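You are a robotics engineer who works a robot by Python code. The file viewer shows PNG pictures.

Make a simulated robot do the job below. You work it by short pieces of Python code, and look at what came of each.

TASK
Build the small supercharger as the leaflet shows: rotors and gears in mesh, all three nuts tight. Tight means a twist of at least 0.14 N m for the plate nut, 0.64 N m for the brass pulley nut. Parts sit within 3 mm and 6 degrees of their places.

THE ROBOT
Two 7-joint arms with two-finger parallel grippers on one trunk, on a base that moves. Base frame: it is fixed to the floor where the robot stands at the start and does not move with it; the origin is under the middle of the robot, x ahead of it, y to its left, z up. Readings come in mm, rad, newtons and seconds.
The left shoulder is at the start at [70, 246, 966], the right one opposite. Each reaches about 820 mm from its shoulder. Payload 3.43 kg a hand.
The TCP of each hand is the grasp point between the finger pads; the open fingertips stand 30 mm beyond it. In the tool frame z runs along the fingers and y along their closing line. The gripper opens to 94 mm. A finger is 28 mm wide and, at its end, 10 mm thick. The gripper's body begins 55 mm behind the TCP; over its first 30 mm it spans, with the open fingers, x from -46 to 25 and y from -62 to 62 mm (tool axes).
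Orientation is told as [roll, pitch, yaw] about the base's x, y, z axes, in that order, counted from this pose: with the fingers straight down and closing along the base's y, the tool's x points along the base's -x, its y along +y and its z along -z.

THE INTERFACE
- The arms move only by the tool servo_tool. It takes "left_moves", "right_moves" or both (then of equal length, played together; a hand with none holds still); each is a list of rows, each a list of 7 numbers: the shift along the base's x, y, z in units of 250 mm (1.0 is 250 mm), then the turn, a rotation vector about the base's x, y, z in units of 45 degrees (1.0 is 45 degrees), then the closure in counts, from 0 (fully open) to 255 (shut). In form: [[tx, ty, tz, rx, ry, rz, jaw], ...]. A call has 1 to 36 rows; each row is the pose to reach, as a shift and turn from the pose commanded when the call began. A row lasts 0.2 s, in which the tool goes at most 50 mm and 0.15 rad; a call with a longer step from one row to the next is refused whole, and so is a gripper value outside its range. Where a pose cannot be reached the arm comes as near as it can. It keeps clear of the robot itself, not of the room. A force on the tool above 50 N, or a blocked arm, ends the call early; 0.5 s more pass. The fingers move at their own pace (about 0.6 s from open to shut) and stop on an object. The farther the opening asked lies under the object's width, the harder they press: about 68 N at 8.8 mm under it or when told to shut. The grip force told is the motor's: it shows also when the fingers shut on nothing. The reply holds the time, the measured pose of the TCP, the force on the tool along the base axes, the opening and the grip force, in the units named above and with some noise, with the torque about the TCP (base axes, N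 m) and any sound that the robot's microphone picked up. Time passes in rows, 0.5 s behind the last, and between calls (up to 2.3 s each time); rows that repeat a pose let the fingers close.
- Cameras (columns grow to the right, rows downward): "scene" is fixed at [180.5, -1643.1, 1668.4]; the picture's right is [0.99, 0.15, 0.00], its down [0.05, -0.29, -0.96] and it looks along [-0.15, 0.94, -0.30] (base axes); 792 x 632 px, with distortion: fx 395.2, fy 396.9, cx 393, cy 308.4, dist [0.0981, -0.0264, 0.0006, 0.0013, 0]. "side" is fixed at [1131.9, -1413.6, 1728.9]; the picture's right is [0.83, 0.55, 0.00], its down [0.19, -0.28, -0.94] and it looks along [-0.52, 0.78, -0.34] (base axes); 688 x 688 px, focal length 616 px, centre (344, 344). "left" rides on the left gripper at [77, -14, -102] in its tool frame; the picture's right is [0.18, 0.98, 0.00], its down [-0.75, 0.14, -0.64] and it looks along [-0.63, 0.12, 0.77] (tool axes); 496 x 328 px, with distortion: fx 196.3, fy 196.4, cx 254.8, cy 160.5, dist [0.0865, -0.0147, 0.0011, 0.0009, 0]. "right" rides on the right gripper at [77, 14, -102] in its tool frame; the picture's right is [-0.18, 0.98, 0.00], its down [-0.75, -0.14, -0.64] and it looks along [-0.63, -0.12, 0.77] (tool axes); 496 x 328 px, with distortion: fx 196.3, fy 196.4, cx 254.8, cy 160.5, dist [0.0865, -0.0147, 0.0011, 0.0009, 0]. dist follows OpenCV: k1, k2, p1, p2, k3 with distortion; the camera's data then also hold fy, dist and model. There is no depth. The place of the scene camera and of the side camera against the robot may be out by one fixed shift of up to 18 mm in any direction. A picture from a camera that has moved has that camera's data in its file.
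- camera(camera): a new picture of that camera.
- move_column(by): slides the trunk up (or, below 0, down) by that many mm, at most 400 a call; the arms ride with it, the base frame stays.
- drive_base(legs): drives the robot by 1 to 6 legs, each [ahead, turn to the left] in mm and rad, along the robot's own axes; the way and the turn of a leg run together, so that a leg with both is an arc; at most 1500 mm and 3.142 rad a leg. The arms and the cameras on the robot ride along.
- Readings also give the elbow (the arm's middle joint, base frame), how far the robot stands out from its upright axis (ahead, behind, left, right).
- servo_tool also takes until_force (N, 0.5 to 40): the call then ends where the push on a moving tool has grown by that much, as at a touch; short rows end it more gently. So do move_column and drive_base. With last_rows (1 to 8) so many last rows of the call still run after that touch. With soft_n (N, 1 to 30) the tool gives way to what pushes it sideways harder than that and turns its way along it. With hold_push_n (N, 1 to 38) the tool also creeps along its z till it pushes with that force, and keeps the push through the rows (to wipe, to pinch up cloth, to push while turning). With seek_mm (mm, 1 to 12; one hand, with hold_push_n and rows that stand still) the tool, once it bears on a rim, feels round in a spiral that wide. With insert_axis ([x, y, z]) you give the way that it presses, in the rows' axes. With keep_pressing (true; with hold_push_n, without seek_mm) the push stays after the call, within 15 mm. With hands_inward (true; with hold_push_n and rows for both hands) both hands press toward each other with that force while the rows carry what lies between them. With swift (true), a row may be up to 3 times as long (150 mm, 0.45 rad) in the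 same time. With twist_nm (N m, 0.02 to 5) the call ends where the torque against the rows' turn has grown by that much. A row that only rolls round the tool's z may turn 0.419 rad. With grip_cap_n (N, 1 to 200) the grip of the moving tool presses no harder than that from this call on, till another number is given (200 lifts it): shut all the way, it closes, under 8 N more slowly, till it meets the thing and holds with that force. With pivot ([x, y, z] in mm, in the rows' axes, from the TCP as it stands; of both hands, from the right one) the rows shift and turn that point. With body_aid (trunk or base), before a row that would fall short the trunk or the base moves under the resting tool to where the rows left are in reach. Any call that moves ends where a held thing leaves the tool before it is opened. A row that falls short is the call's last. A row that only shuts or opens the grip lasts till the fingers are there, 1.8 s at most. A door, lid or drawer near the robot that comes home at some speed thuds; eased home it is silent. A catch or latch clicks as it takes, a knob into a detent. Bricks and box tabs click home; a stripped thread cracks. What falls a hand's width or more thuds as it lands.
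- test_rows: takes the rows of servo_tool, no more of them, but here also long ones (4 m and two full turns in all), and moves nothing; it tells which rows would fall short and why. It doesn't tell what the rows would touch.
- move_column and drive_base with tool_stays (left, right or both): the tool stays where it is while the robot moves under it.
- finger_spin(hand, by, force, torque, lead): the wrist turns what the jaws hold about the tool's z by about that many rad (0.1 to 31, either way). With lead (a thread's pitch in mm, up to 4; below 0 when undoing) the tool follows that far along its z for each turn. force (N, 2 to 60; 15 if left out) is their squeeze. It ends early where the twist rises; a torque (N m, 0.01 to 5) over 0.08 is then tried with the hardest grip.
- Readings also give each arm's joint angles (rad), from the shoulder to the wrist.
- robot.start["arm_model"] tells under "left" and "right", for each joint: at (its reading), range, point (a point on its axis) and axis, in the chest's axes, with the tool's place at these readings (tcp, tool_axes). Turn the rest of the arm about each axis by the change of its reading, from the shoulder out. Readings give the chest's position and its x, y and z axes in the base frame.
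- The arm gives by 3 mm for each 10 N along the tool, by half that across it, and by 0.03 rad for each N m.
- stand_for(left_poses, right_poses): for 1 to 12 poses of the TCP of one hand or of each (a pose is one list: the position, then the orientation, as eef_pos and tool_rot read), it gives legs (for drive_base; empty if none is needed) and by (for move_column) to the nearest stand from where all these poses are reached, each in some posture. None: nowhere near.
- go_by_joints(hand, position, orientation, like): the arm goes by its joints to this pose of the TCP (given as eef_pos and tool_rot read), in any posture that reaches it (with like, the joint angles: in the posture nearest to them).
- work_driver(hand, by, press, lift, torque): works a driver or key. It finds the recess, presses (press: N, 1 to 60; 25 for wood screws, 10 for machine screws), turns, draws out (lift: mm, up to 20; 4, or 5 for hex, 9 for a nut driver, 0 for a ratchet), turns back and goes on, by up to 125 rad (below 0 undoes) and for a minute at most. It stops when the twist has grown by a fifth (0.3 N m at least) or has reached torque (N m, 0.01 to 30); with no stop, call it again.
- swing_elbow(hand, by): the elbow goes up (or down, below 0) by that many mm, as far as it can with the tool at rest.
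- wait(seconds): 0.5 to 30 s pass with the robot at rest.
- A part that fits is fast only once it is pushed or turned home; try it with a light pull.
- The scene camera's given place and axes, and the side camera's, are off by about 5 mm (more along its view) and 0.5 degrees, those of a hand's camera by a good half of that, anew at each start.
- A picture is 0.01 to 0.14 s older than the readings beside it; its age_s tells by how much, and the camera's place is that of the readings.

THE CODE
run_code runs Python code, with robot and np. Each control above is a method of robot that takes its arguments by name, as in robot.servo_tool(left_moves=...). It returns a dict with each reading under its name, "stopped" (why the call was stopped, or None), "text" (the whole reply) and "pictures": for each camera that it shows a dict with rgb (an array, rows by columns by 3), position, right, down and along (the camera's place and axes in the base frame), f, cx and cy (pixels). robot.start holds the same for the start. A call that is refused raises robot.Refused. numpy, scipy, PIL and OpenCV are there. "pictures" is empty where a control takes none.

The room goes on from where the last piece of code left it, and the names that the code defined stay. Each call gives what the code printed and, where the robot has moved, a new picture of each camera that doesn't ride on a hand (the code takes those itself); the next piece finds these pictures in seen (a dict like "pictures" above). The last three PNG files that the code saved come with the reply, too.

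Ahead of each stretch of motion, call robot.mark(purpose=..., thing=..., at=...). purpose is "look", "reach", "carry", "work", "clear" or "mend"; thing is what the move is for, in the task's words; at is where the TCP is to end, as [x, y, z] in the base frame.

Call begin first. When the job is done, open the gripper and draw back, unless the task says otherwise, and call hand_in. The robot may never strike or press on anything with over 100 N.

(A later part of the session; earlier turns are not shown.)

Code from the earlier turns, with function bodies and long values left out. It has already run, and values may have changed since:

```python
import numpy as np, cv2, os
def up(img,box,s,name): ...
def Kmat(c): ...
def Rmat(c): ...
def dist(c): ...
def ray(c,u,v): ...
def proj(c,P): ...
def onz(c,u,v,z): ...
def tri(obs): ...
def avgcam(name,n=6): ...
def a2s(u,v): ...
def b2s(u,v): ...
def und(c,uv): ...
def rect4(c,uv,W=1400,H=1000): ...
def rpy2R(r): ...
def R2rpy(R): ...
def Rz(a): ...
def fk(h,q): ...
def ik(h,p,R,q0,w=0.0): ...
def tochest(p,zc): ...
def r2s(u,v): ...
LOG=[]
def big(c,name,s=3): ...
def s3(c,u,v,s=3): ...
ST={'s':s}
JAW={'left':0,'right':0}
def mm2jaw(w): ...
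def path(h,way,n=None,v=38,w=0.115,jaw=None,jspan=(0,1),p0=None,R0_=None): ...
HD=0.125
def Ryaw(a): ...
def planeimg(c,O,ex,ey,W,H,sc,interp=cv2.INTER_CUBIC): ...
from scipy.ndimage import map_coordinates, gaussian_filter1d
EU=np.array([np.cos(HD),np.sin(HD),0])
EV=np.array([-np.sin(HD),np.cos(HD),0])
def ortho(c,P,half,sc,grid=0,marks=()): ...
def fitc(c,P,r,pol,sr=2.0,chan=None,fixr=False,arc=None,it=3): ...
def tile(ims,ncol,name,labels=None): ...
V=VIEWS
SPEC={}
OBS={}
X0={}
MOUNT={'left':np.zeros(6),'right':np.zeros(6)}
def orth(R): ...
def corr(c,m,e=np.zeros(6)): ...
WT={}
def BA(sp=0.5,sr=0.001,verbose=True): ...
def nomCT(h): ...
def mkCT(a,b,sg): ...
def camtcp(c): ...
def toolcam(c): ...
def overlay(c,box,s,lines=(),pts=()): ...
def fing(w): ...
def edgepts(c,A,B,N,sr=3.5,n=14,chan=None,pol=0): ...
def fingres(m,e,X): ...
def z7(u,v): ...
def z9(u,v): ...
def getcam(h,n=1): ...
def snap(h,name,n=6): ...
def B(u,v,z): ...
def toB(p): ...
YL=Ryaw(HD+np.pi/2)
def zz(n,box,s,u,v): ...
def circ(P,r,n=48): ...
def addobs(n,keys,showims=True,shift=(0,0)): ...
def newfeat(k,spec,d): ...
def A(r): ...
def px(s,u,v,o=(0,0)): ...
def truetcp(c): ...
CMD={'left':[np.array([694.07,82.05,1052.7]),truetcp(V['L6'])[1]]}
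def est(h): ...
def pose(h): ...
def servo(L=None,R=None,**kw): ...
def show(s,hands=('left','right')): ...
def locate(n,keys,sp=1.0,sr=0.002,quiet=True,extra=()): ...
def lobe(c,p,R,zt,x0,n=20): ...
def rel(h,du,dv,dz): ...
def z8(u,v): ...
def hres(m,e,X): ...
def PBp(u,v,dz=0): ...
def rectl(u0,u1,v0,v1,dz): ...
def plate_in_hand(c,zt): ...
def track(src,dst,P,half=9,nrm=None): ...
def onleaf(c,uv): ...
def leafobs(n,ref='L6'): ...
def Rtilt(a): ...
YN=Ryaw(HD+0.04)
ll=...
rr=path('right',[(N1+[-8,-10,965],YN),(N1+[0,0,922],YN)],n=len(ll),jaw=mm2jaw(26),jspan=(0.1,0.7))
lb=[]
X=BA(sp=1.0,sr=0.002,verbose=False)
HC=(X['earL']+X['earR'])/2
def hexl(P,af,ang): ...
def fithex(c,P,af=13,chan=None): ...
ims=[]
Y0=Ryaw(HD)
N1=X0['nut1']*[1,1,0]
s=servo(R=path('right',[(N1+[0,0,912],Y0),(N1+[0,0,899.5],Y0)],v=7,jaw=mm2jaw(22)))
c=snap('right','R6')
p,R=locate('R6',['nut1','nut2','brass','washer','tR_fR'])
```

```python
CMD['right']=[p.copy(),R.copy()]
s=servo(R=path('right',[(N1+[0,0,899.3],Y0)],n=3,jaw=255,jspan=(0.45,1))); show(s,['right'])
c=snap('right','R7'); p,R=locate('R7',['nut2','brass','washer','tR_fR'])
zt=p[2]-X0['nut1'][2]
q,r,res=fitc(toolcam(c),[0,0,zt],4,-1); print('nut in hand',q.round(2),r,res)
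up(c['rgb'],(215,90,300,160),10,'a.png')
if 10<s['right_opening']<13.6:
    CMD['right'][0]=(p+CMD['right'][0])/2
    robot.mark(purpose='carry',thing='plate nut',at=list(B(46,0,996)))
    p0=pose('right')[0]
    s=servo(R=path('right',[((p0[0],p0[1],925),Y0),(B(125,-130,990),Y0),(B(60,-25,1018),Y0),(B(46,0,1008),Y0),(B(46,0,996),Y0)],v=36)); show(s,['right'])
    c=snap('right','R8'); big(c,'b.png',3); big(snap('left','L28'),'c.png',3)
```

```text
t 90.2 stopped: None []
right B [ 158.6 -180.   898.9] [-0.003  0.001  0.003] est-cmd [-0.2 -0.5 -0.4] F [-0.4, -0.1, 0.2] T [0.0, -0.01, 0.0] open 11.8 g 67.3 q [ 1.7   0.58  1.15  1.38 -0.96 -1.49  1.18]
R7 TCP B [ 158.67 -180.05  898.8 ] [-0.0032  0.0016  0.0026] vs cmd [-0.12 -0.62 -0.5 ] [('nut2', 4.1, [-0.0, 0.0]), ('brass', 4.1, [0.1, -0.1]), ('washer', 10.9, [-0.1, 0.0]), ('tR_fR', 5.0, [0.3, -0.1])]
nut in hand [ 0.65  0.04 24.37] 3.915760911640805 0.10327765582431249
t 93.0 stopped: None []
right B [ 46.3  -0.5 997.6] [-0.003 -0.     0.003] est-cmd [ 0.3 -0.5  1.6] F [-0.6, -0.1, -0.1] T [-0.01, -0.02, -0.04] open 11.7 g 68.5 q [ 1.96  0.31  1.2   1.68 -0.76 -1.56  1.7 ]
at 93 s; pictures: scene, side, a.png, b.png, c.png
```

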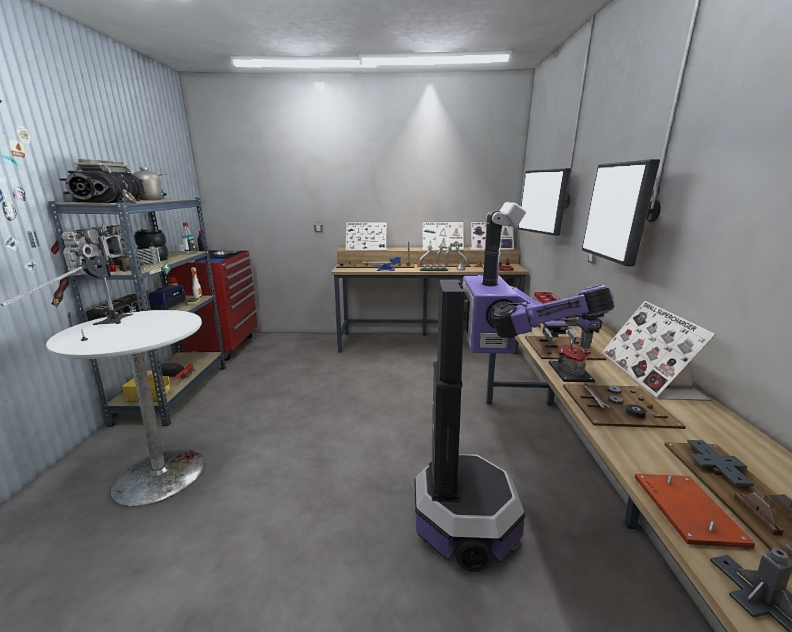

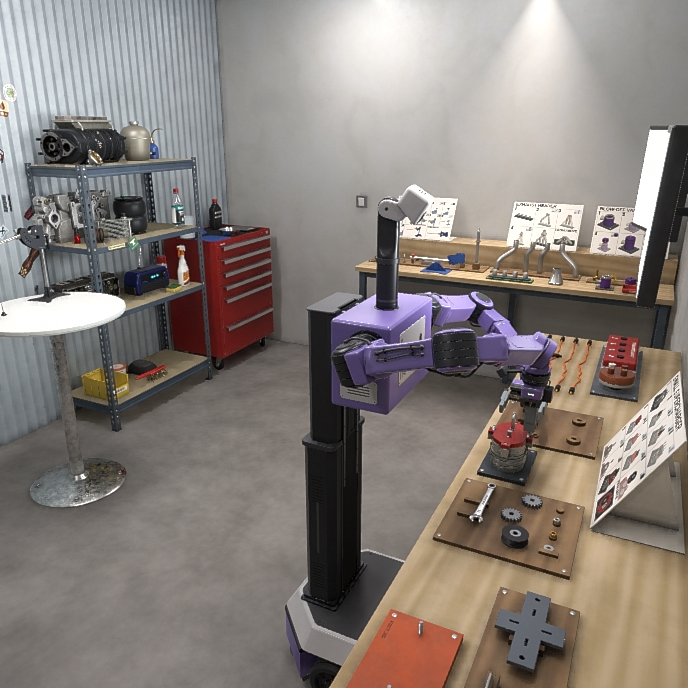

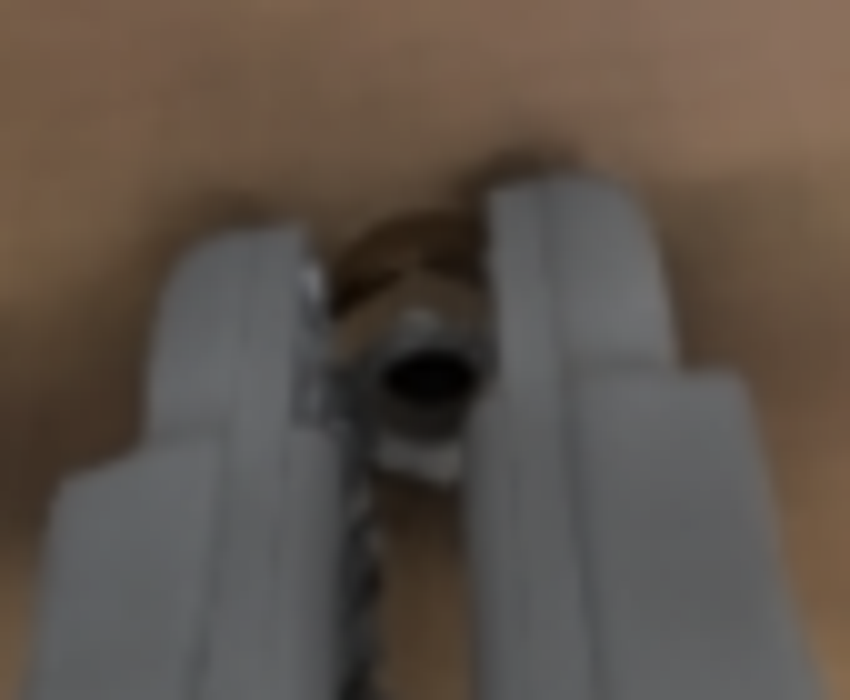

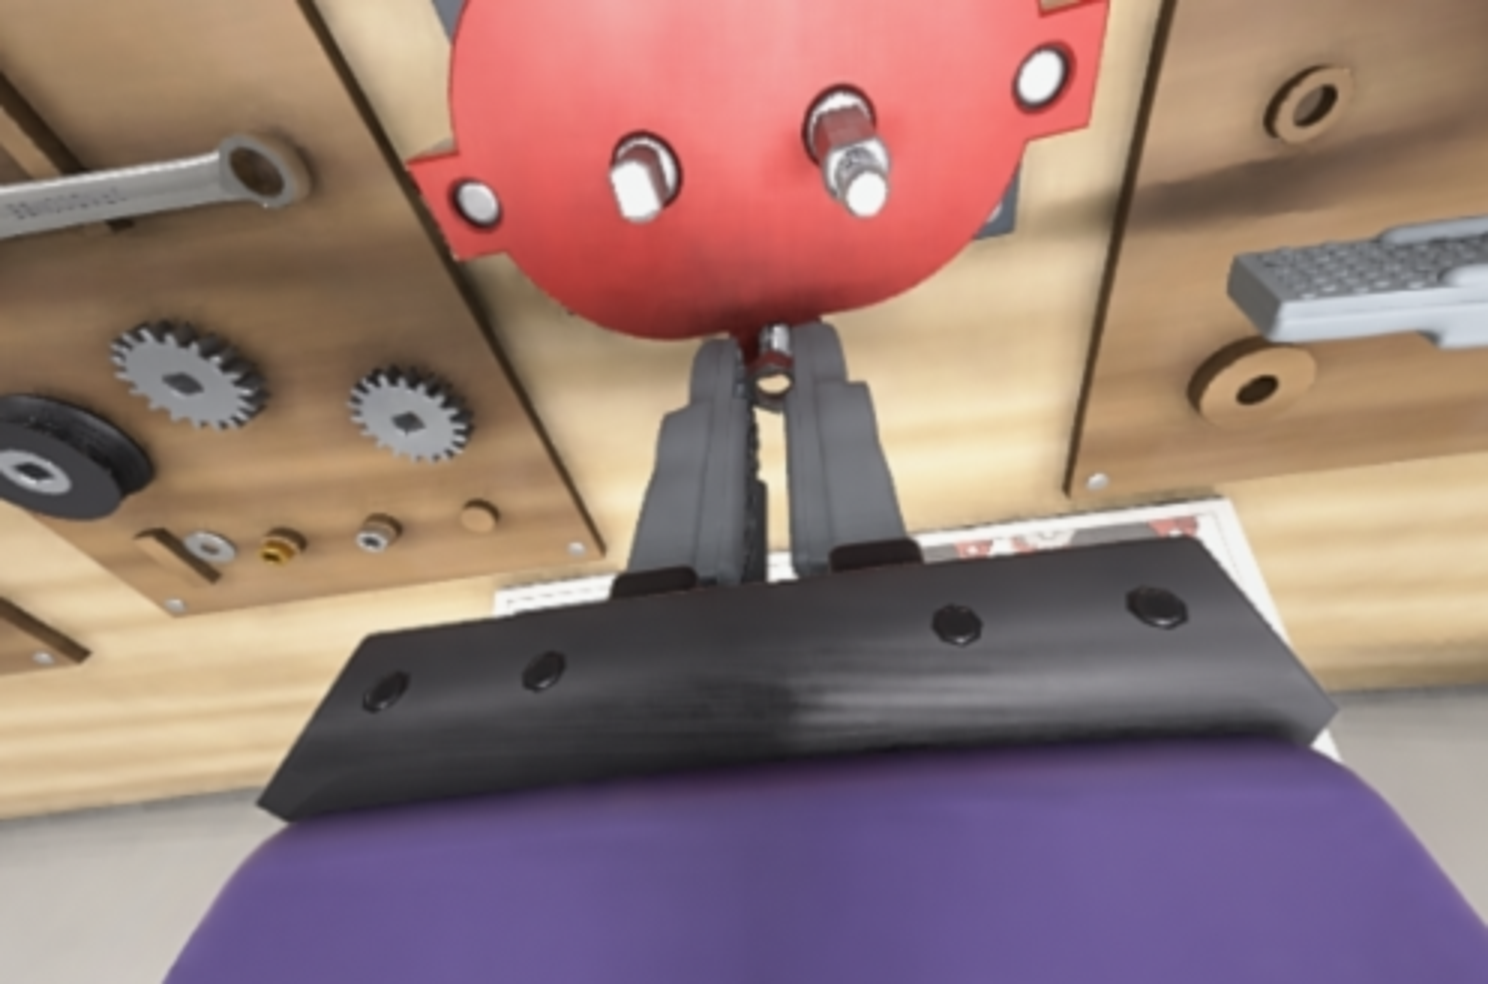

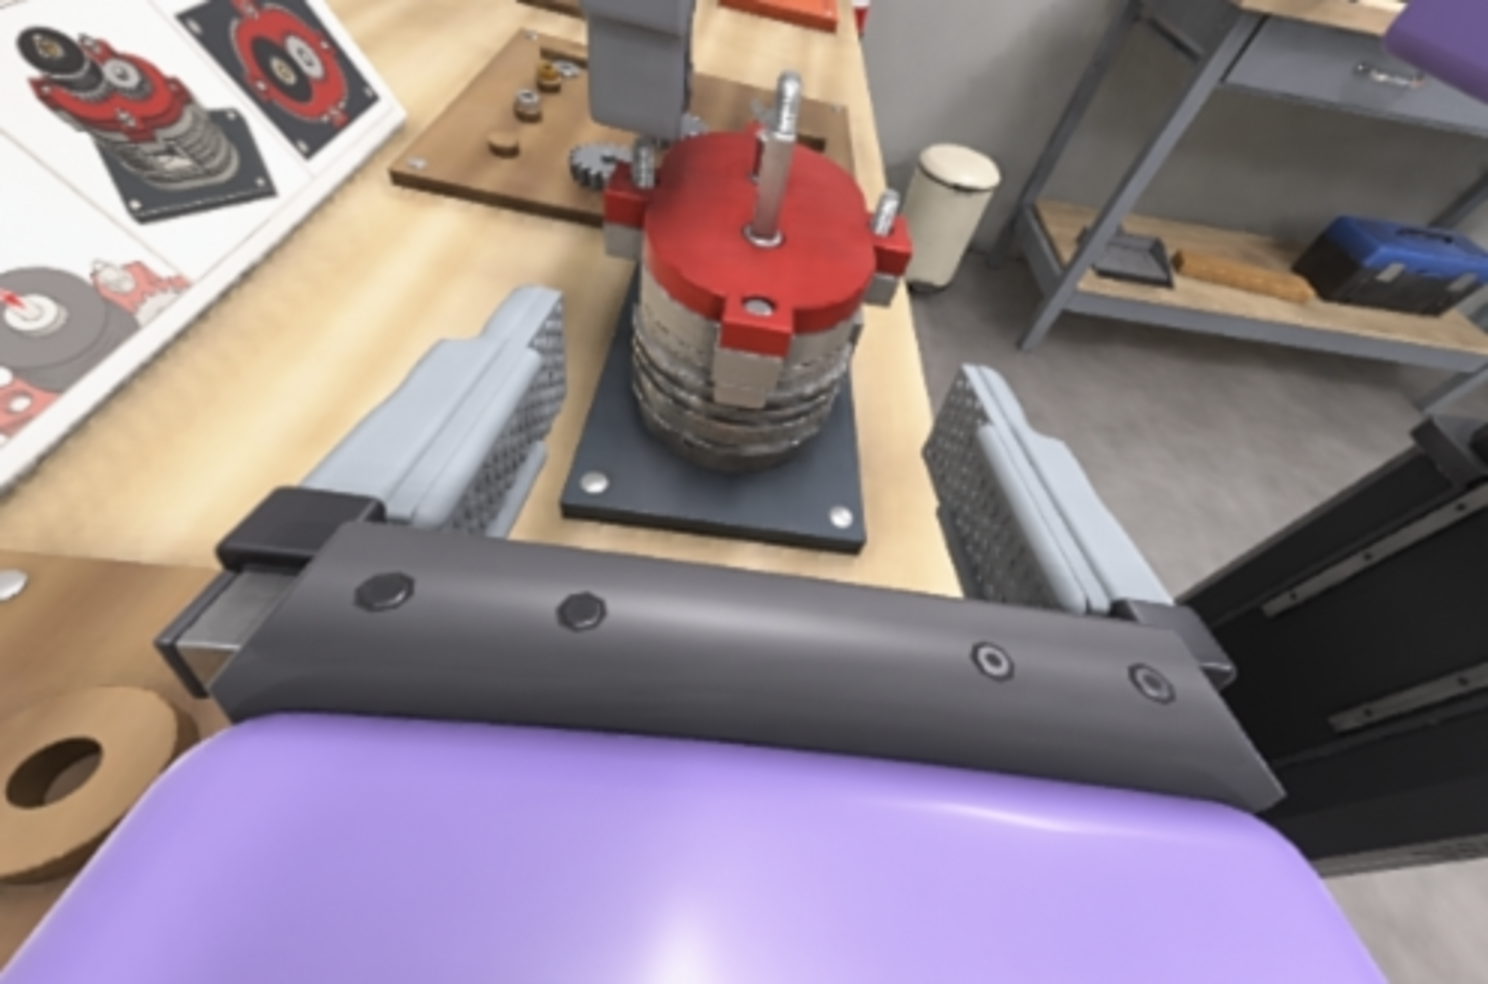

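```python
SPEC['gearA']=(6.0,-1,None); SPEC['gearB']=(6.0,-1,None)
p,R=locate('L28',['b_nL','b_fL'])
p,R=locate('R8',['tL_fR','tR_fL','nut2','washer','gearA','gearB','brass'])
print('dowel L',toB(tri([(V['R8'],*px(3,1041,76)),(V['L28'],*px(3,759,308))])[0]))
for k,v in (('dwL',64),('dwR',-64)):
    for z in (943,944.5):
        q,r,res=fitc(V['R8'],B(0,v,z),4.2,1,chan=(0,0,1)); print(k,z,toB(q).round(2),round(r,2),round(res,2))
    q,r,res=fitc(V['R8'],B(0,v,945.5),5.6,-1,chan=(1,-.5,-.5)); print(k,'hole',toB(q).round(2),round(r,2),round(res,2))
q,r,res=fitc(toolcam(V['R8']),[0,0,24.4],4,-1); print('nut in hand',q.round(2),r,res)
c=V['R8']
tile([overlay(c,(235,95,280,145),14,[circ(B(46,0,958.8),3),circ(B(46,0,957.8),4),circ(B(46,0,945.5),4.75)]),overlay(toolcam(c),(235,95,280,145),14,[[(4*np.cos(a)+.5,4*np.sin(a),z) for a in np.linspace(0,6.28,30)] for z in (24.4,31.4)]),overlay(c,(235,95,280,145),14)],3,'a.png')
```

```text
L28 TCP B [ -0.86 142.6  962.78] [-0.0247  1.3817  1.5434] vs cmd [-0.96  0.55 -0.22] [('b_nL', 4.9, [0.0, -0.0]), ('b_fL', 5.0, [-0.0, 0.1])]
R8 TCP B [ 46.34  -0.32 997.46] [-0.0009  0.0015  0.0014] vs cmd [ 0.34 -0.32  1.46] [('tL_fR', 4.8, [-0.2, 0.1]), ('tR_fL', 3.6, [0.1, 0.4]), ('nut2', 3.5, [-0.1, 0.0]), ('washer', 11.2, [0.3, -0.0]), ('gearA', 5.7, [-0.3, -0.1]), ('gearB', 6.0, [0.2, 0.1]), ('brass', 3.3, [0.3, -0.2])]
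dowel L [ -0.76140034  64.58734466 945.22805294]
dwL 943 [ -0.07  65.15 943.  ] 4.22 0.08
dwL 944.5 [ -0.34  64.64 944.5 ] 4.18 0.08
dwL hole [ -0.3   64.53 945.5 ] 5.21 0.04
dwR 943 [  0.44 -64.18 943.  ] 4.22 0.1
dwR 944.5 [  0.15 -63.45 944.5 ] 4.17 0.09
dwR hole [  0.3  -63.52 945.5 ] 5.26 0.07
nut in hand [ 0.56 -1.92 24.4 ] 5.596223381494626 0.2707605960437365
at 93 s; pictures: a.png
```

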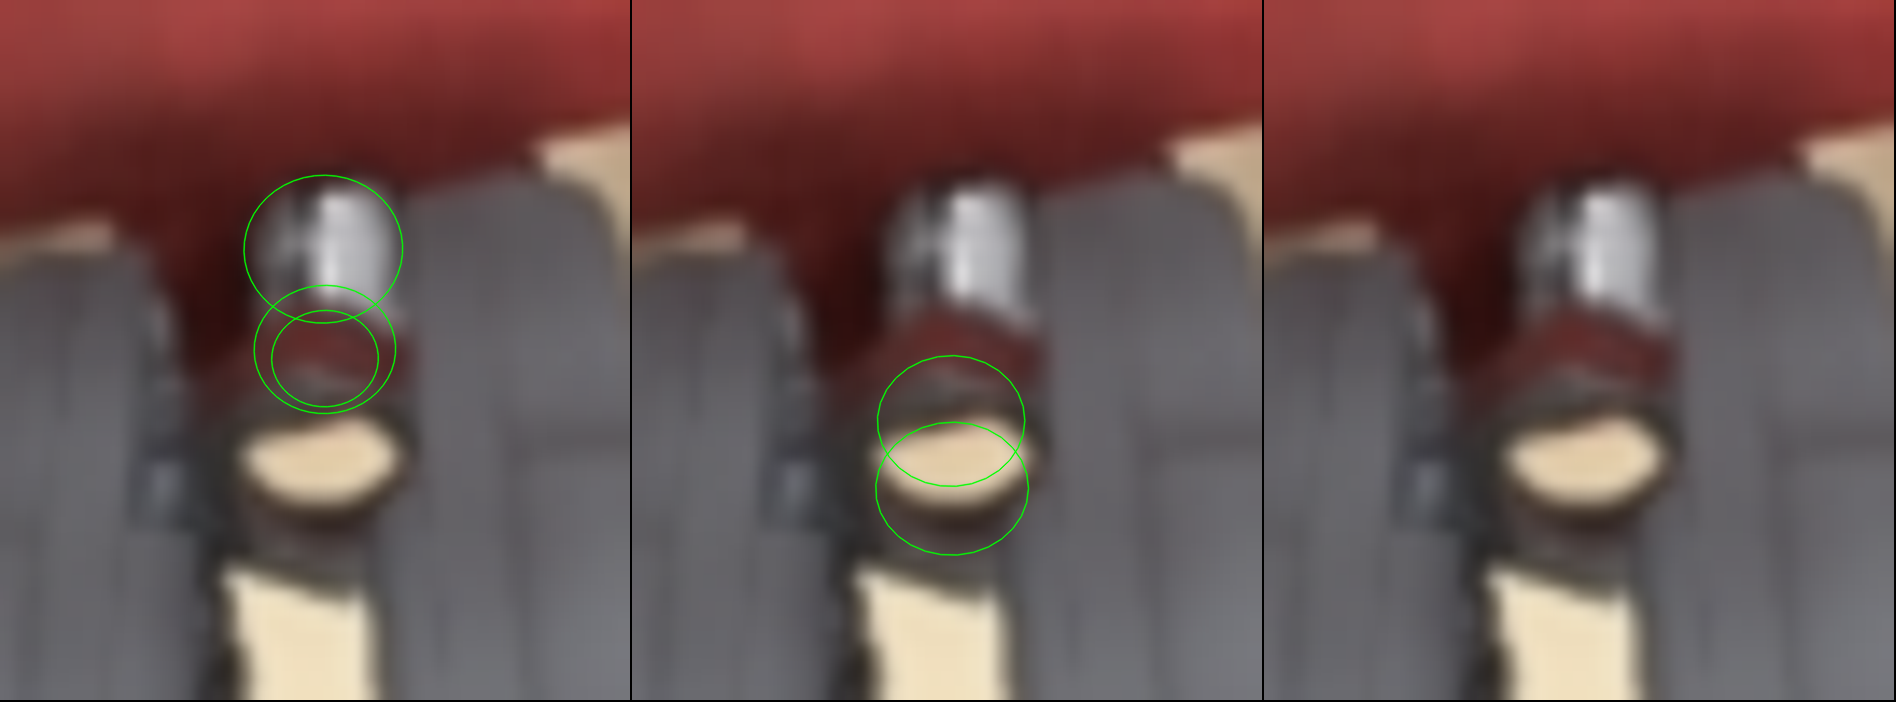

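```python
CMD['right']=[p.copy(),R.copy()]
s=servo(R=path('right',[(rel('right',0.2,0.6,-2),Y0),(rel('right',0.2,0.6,-13),Y0)],v=1.6),until_force=3); show(s,['right'])
X0['dwL']=B(0,64,945.5); X0['dwR']=B(0,-64,945.5); SPEC['dwL']=SPEC['dwR']=(5.25,-1,(1,-.5,-.5))
c=snap('right','R9'); p,R=locate('R9',['dwL','dwR','tL_fR','tR_fL','nut2','washer','gearA','gearB'])
c2=snap('left','L29')
tile([overlay(c,(235,95,280,145),14,[circ(B(46,0,958.8),3),circ(B(46,0,957.8),4),circ(B(46,0,945.5),4.75)]),overlay(c,(235,95,280,145),14),overlay(c2,(190,25,240,75),14)],3,'a.png')
```

```text
t 95.5 stopped: None []
right B [ 46.6   0.6 984.8] [-0.002 -0.001  0.004] est-cmd [0.1 0.3 0.4] F [-0.2, 0.4, -0.4] T [0.02, 0.01, -0.02] open 11.7 g 68.1 q [ 1.93  0.31  1.2   1.68 -0.79 -1.55  1.71]
R9 TCP B [ 46.62  -0.53 984.97] [0.0008 0.0013 0.0022] vs cmd [ 0.08 -0.81  0.51] [('dwL', 5.2, [0.1, 0.5]), ('dwR', 5.2, [-0.2, -0.6]), ('tL_fR', 4.8, [-0.0, -0.5]), ('tR_fL', 4.3, [0.1, -0.5]), ('nut2', 3.7, [0.0, 0.0]), ('washer', 11.2, [0.3, 0.2]), ('gearA', 6.0, [-0.1, -0.1]), ('gearB', 5.9, [0.0, -0.0])]
at 96 s; pictures: scene, side
```

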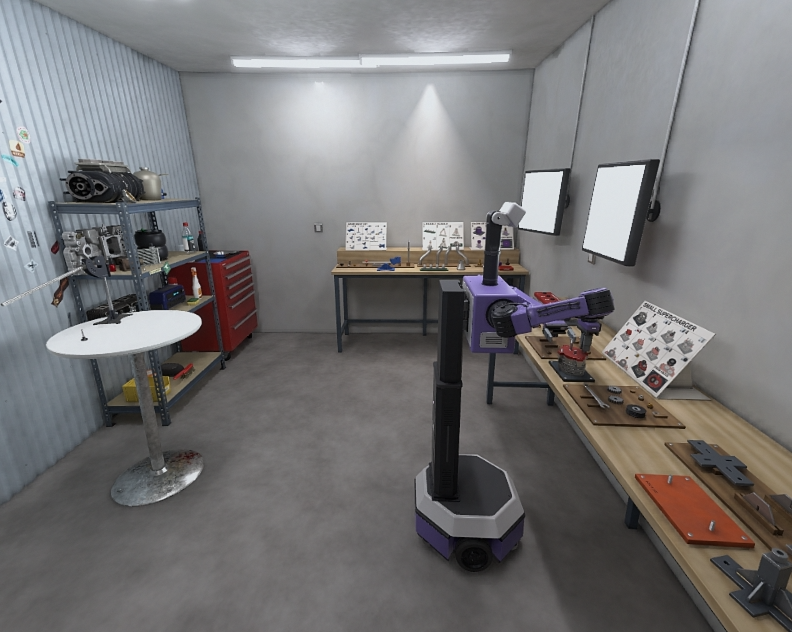

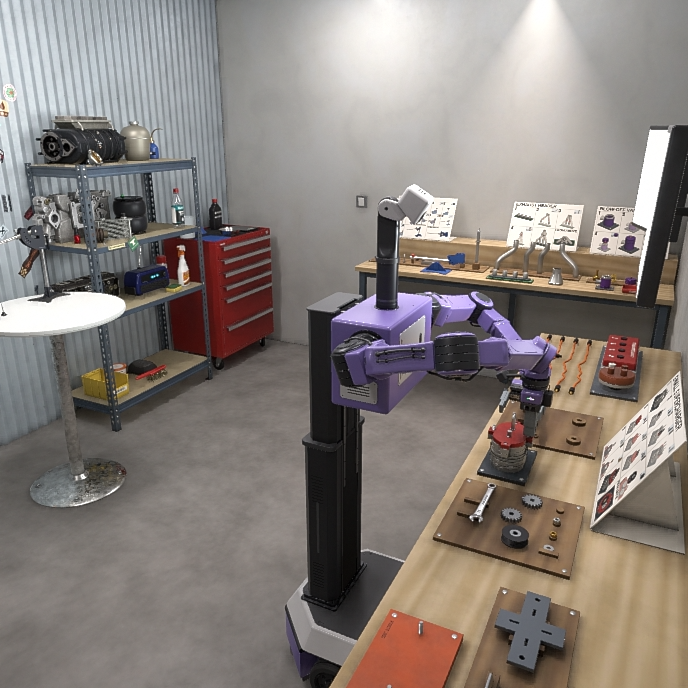

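View /workdir/runs/start0/a.png

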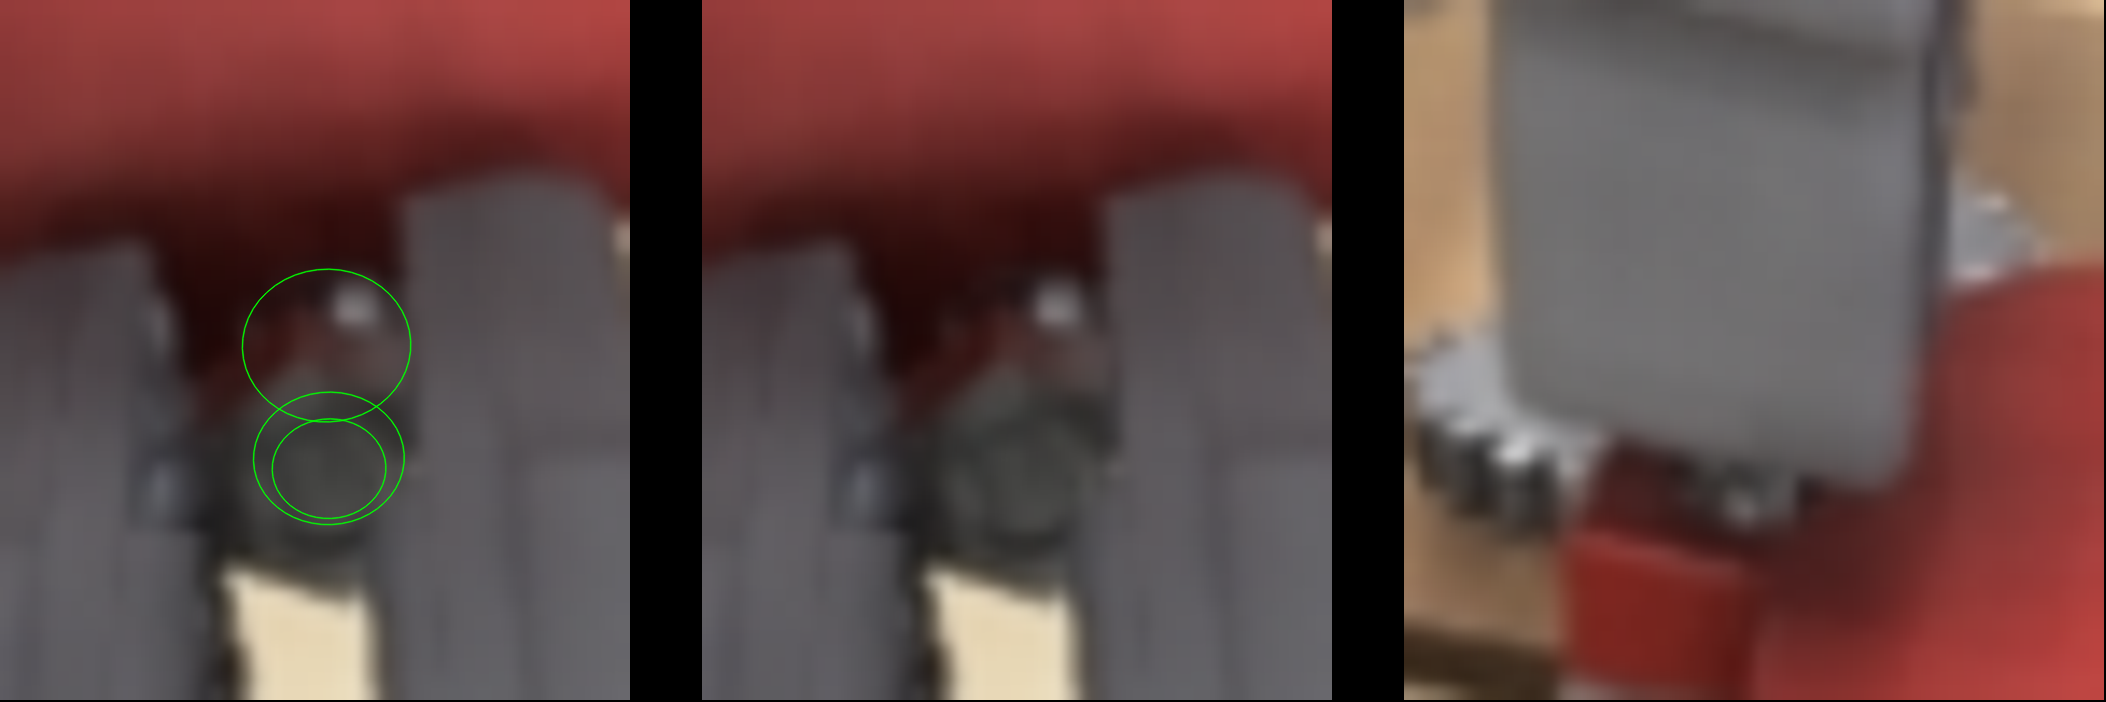

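```python
s=servo(R=path('right',[(rel('right',0,0,-9),Y0)],v=1.3),until_force=3); show(s,['right'])
c=snap('right','R9'); p,R=locate('R9',['dwL','dwR','tL_fR','tR_fL','nut2','washer','gearA','gearB'])
c2=snap('left','L29')
tile([overlay(c,(235,95,280,145),12),overlay(c2,(190,25,240,75),12)],3,'a.png')
```

```text
t 97.0 stopped: stopped in row 5 (right hand): the force on the tool changed by as much as was asked; the commanded pose now lies on the row's line, as far along as the tool got ["stopped in row 5 (right hand): the force on the tool changed by as much as was asked; the commanded pose now lies on the row's line, as far along as the tool got"]
right B [ 45.6   0.7 983.1] [-0.003  0.     0.003] est-cmd [0. 0. 0.] F [0.4, -0.6, 0.1] T [0.01, 0.01, 0.04] open 11.7 g 68.1 q [ 1.93  0.31  1.2   1.68 -0.79 -1.54  1.71]
R9 TCP B [ 46.3   -0.44 983.73] [0.001  0.0017 0.0026] vs cmd [ 0.66 -1.16  0.63] [('dwL', 5.2, [0.1, 0.5]), ('dwR', 5.2, [-0.2, -0.8]), ('tL_fR', 4.8, [-0.1, -0.5]), ('tR_fL', 4.5, [0.1, -0.9]), ('nut2', 3.4, [-0.2, 0.1]), ('washer', 11.1, [0.2, 0.1]), ('gearA', 5.8, [0.2, 0.1]), ('gearB', 5.7, [-0.1, -0.2])]
at 97 s; pictures: scene, side, a.png
```

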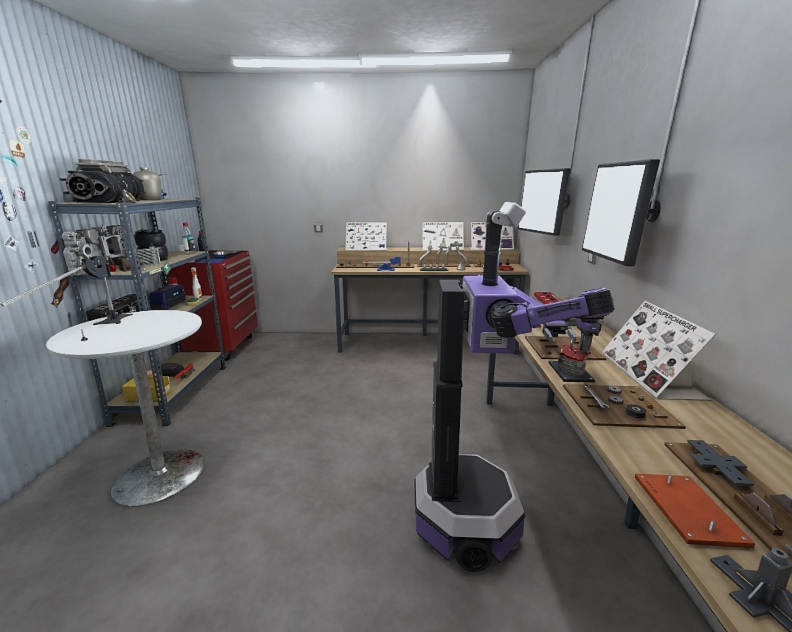

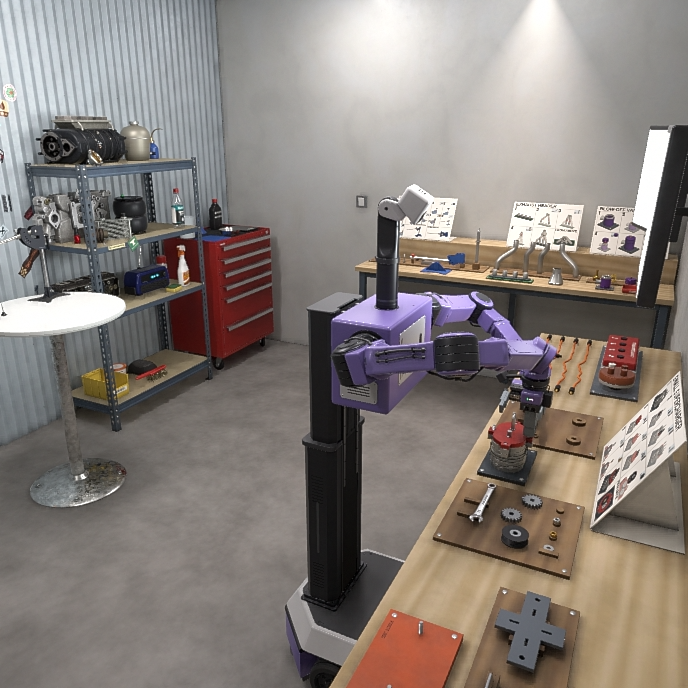

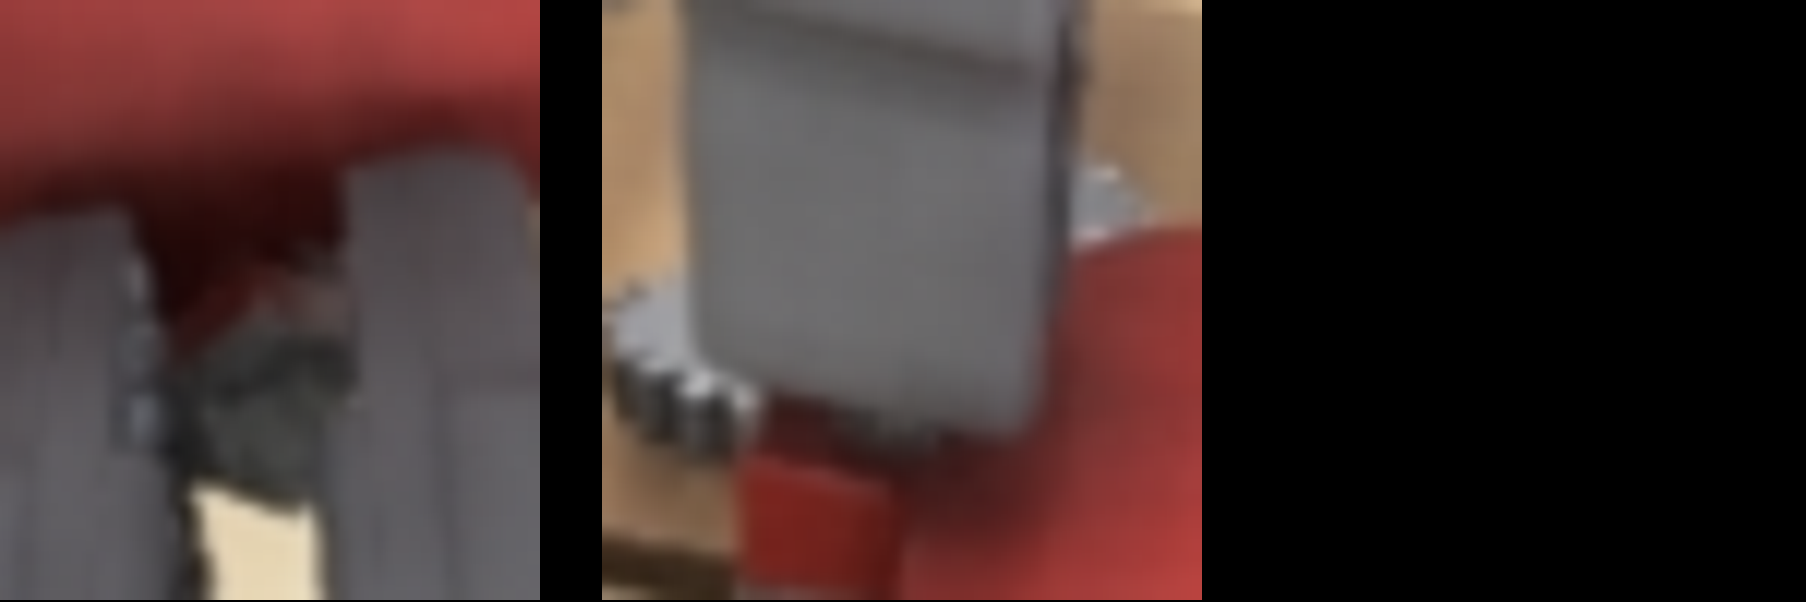

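```python
def spin(h,**kw):
    s=robot.finger_spin(hand=h,**kw); ST['s']=s; LOG.append(s); CMD[h]=list(est(h)); JAW[h]=mm2jaw(s[h+'_opening'])
    print([l for l in s['text'].split('\n') if not l.startswith(('left','right_j','right_e','trunk','robot x','stands','chest'))]); show(s,[h]); return s
robot.mark(purpose='work',thing='plate nut',at=list(B(46,0,977)))
s=spin('right',by=12.6,force=15,torque=0.25,lead=1.25)
c=snap('right','R10'); c2=snap('left','L30')
tile([overlay(c,(225,85,290,150),9),overlay(c2,(180,20,245,85),9)],2,'a.png'); big(c,'b.png',2)
```

```text
['t: 145.6', 'right_tool_rot: [-0.007, 0.001, 0.085]', 'right_wrist_force: [0.7, 0.5, -0.3]', 'right_mean force: [-0.43, -0.04, -0.79]', 'right_ft_torque: [0.0, 0.03, -0.02]', 'right_opening: 20.6', 'right_gripper_force: 0.0', 'fingers rolled: 12.601', 'strokes: 6']
t 145.6 stopped: None ['fingers rolled: 12.601', 'strokes: 6']
right B [ 44.8   1.  981. ] [-0.007  0.    -0.041] est-cmd [0. 0. 0.] F [0.7, 0.5, -0.3] T [0.0, 0.03, -0.02] open 20.6 g 0.0 q [ 2.4  -0.05  0.66  1.68 -0.25 -1.04  1.22]
at 146 s; pictures: scene, side, a.png, b.png
```

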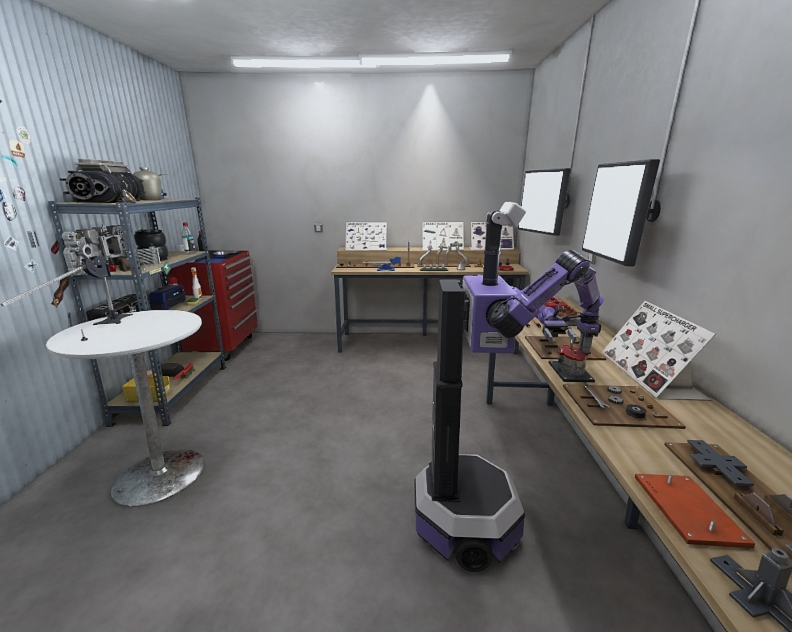

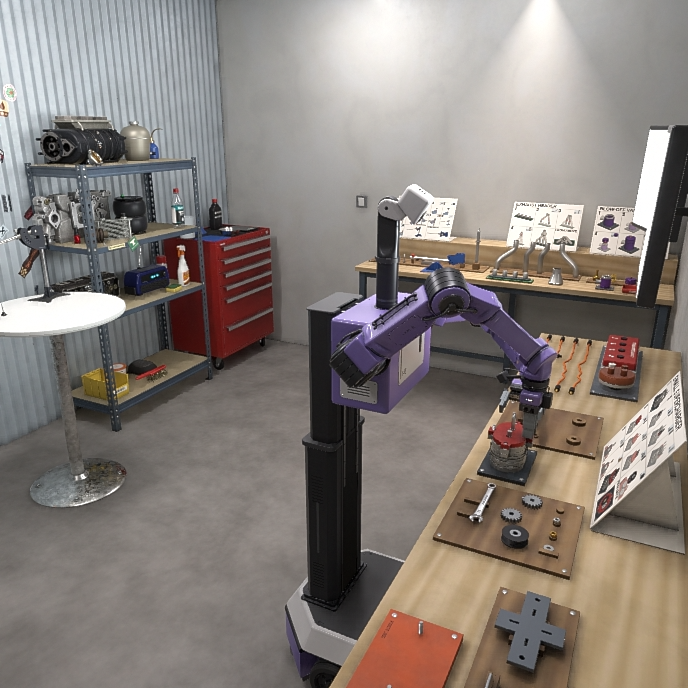

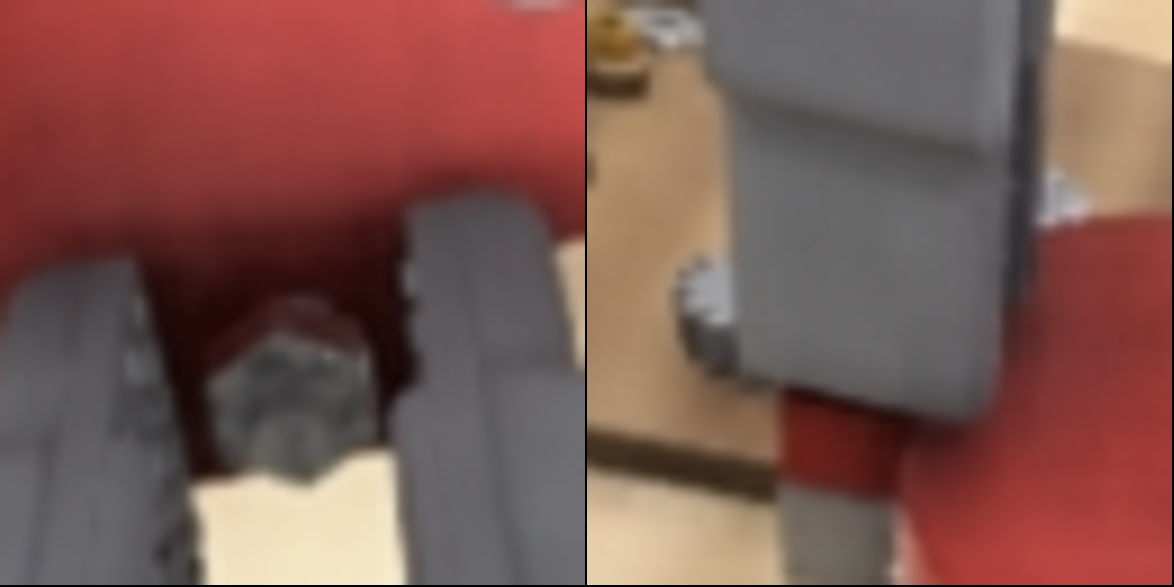

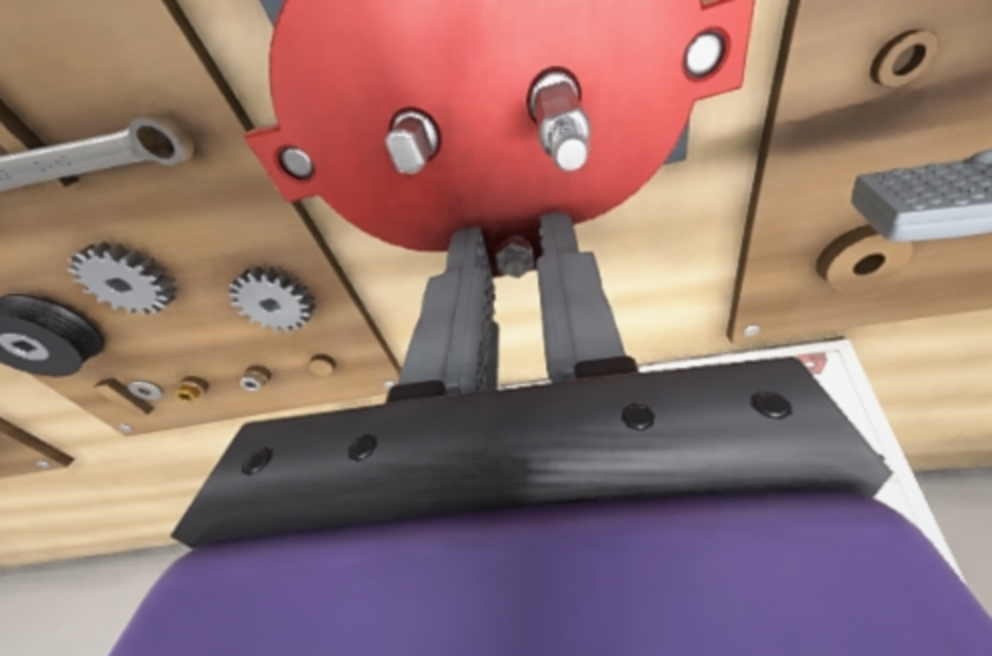

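```python
KR=['dwL','dwR','tL_fR','nut2','washer','gearA','gearB']
p,R=locate('R10',KR)
def nutz(n,uv,ctr):
    # height at which the pixel's ray passes the given axis
    c=V[n]; d=ray(c,*uv); o=c['position']; t=((ctr-o)[:2]@d[:2])/(d[:2]@d[:2]); return (o+d*t)
print('R10',toB(nutz('R10',px(9,290,411,(225,85)),B(46,0,0))).round(2),'R9',toB(nutz('R9',px(14,335,481,(235,95)),B(46,0,0))).round(2))
def stretch(im): 
    im=im.astype(float); return np.clip((im/ np.percentile(im,85))**0.8*200,0,255).astype(np.uint8)
ims=[]
for n,z in (('R9',959),('R10',956.5)):
    c=dict(V[n]); c['rgb']=np.clip(c['rgb']*2.2,0,255).astype(np.uint8)
    ims+= [overlay(c,(238,108,278,148),14,[hexl(B(46,0,z),13,0),circ(B(46,0,958.8),3)]),overlay(c,(238,108,278,148),14)]
tile(ims,2,'a.png')
```

```text
R10 TCP B [ 45.74   0.25 980.69] [-0.0037  0.0011 -0.0409] vs cmd [ 0.9  -0.7  -0.26] [('dwL', 5.2, [0.0, 0.3]), ('dwR', 5.3, [-0.2, -0.5]), ('tL_fR', 4.9, [-0.0, -0.6]), ('nut2', 3.4, [0.3, 0.2]), ('washer', 11.1, [0.1, -0.0]), ('gearA', 5.7, [-0.2, -0.0]), ('gearB', 5.8, [0.2, 0.0])]
R10 [ 45.91  -0.41 955.96] R9 [ 46.05   0.36 958.24]
at 146 s; pictures: a.png
```

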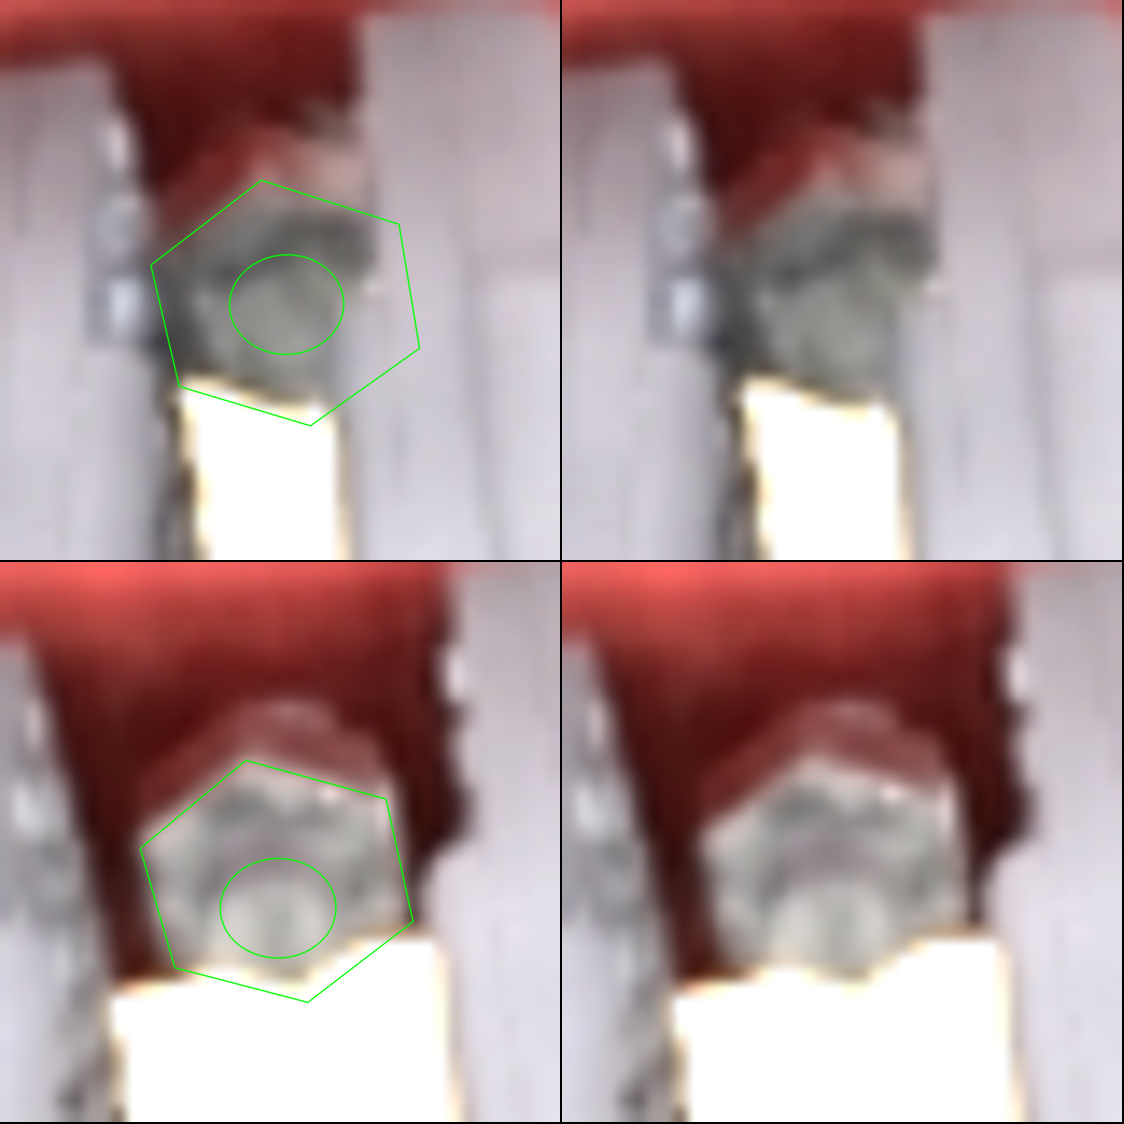

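```python
s=spin('right',by=28,force=15,torque=0.25,lead=1.25)
c=snap('right','R11'); c2=snap('left','L31')
big(c,'b.png',2); up(c2['rgb'],(170,10,320,110),7,'a.png')
```

```text
['t: 220.5', 'right_tool_rot: [0.008, 0.0, 3.041]', 'right_wrist_force: [-0.1, 0.4, 0.9]', 'right_mean force: [0.07, -0.17, -0.17]', 'right_ft_torque: [-0.01, -0.01, 0.01]', 'right_opening: 41.3', 'right_gripper_force: 0.0', 'fingers rolled: 15.882', 'strokes: 6']
t 220.5 stopped: None ['fingers rolled: 15.882', 'strokes: 6']
right B [ 46.1   0.4 976.5] [ 0.008 -0.     2.916] est-cmd [0. 0. 0.] F [-0.1, 0.4, 0.9] T [-0.01, -0.01, 0.01] open 41.3 g 0.0 q [ 1.57  0.36  1.58  1.67 -0.95 -1.92 -0.99]
at 221 s; pictures: scene, side, b.png, a.png
```

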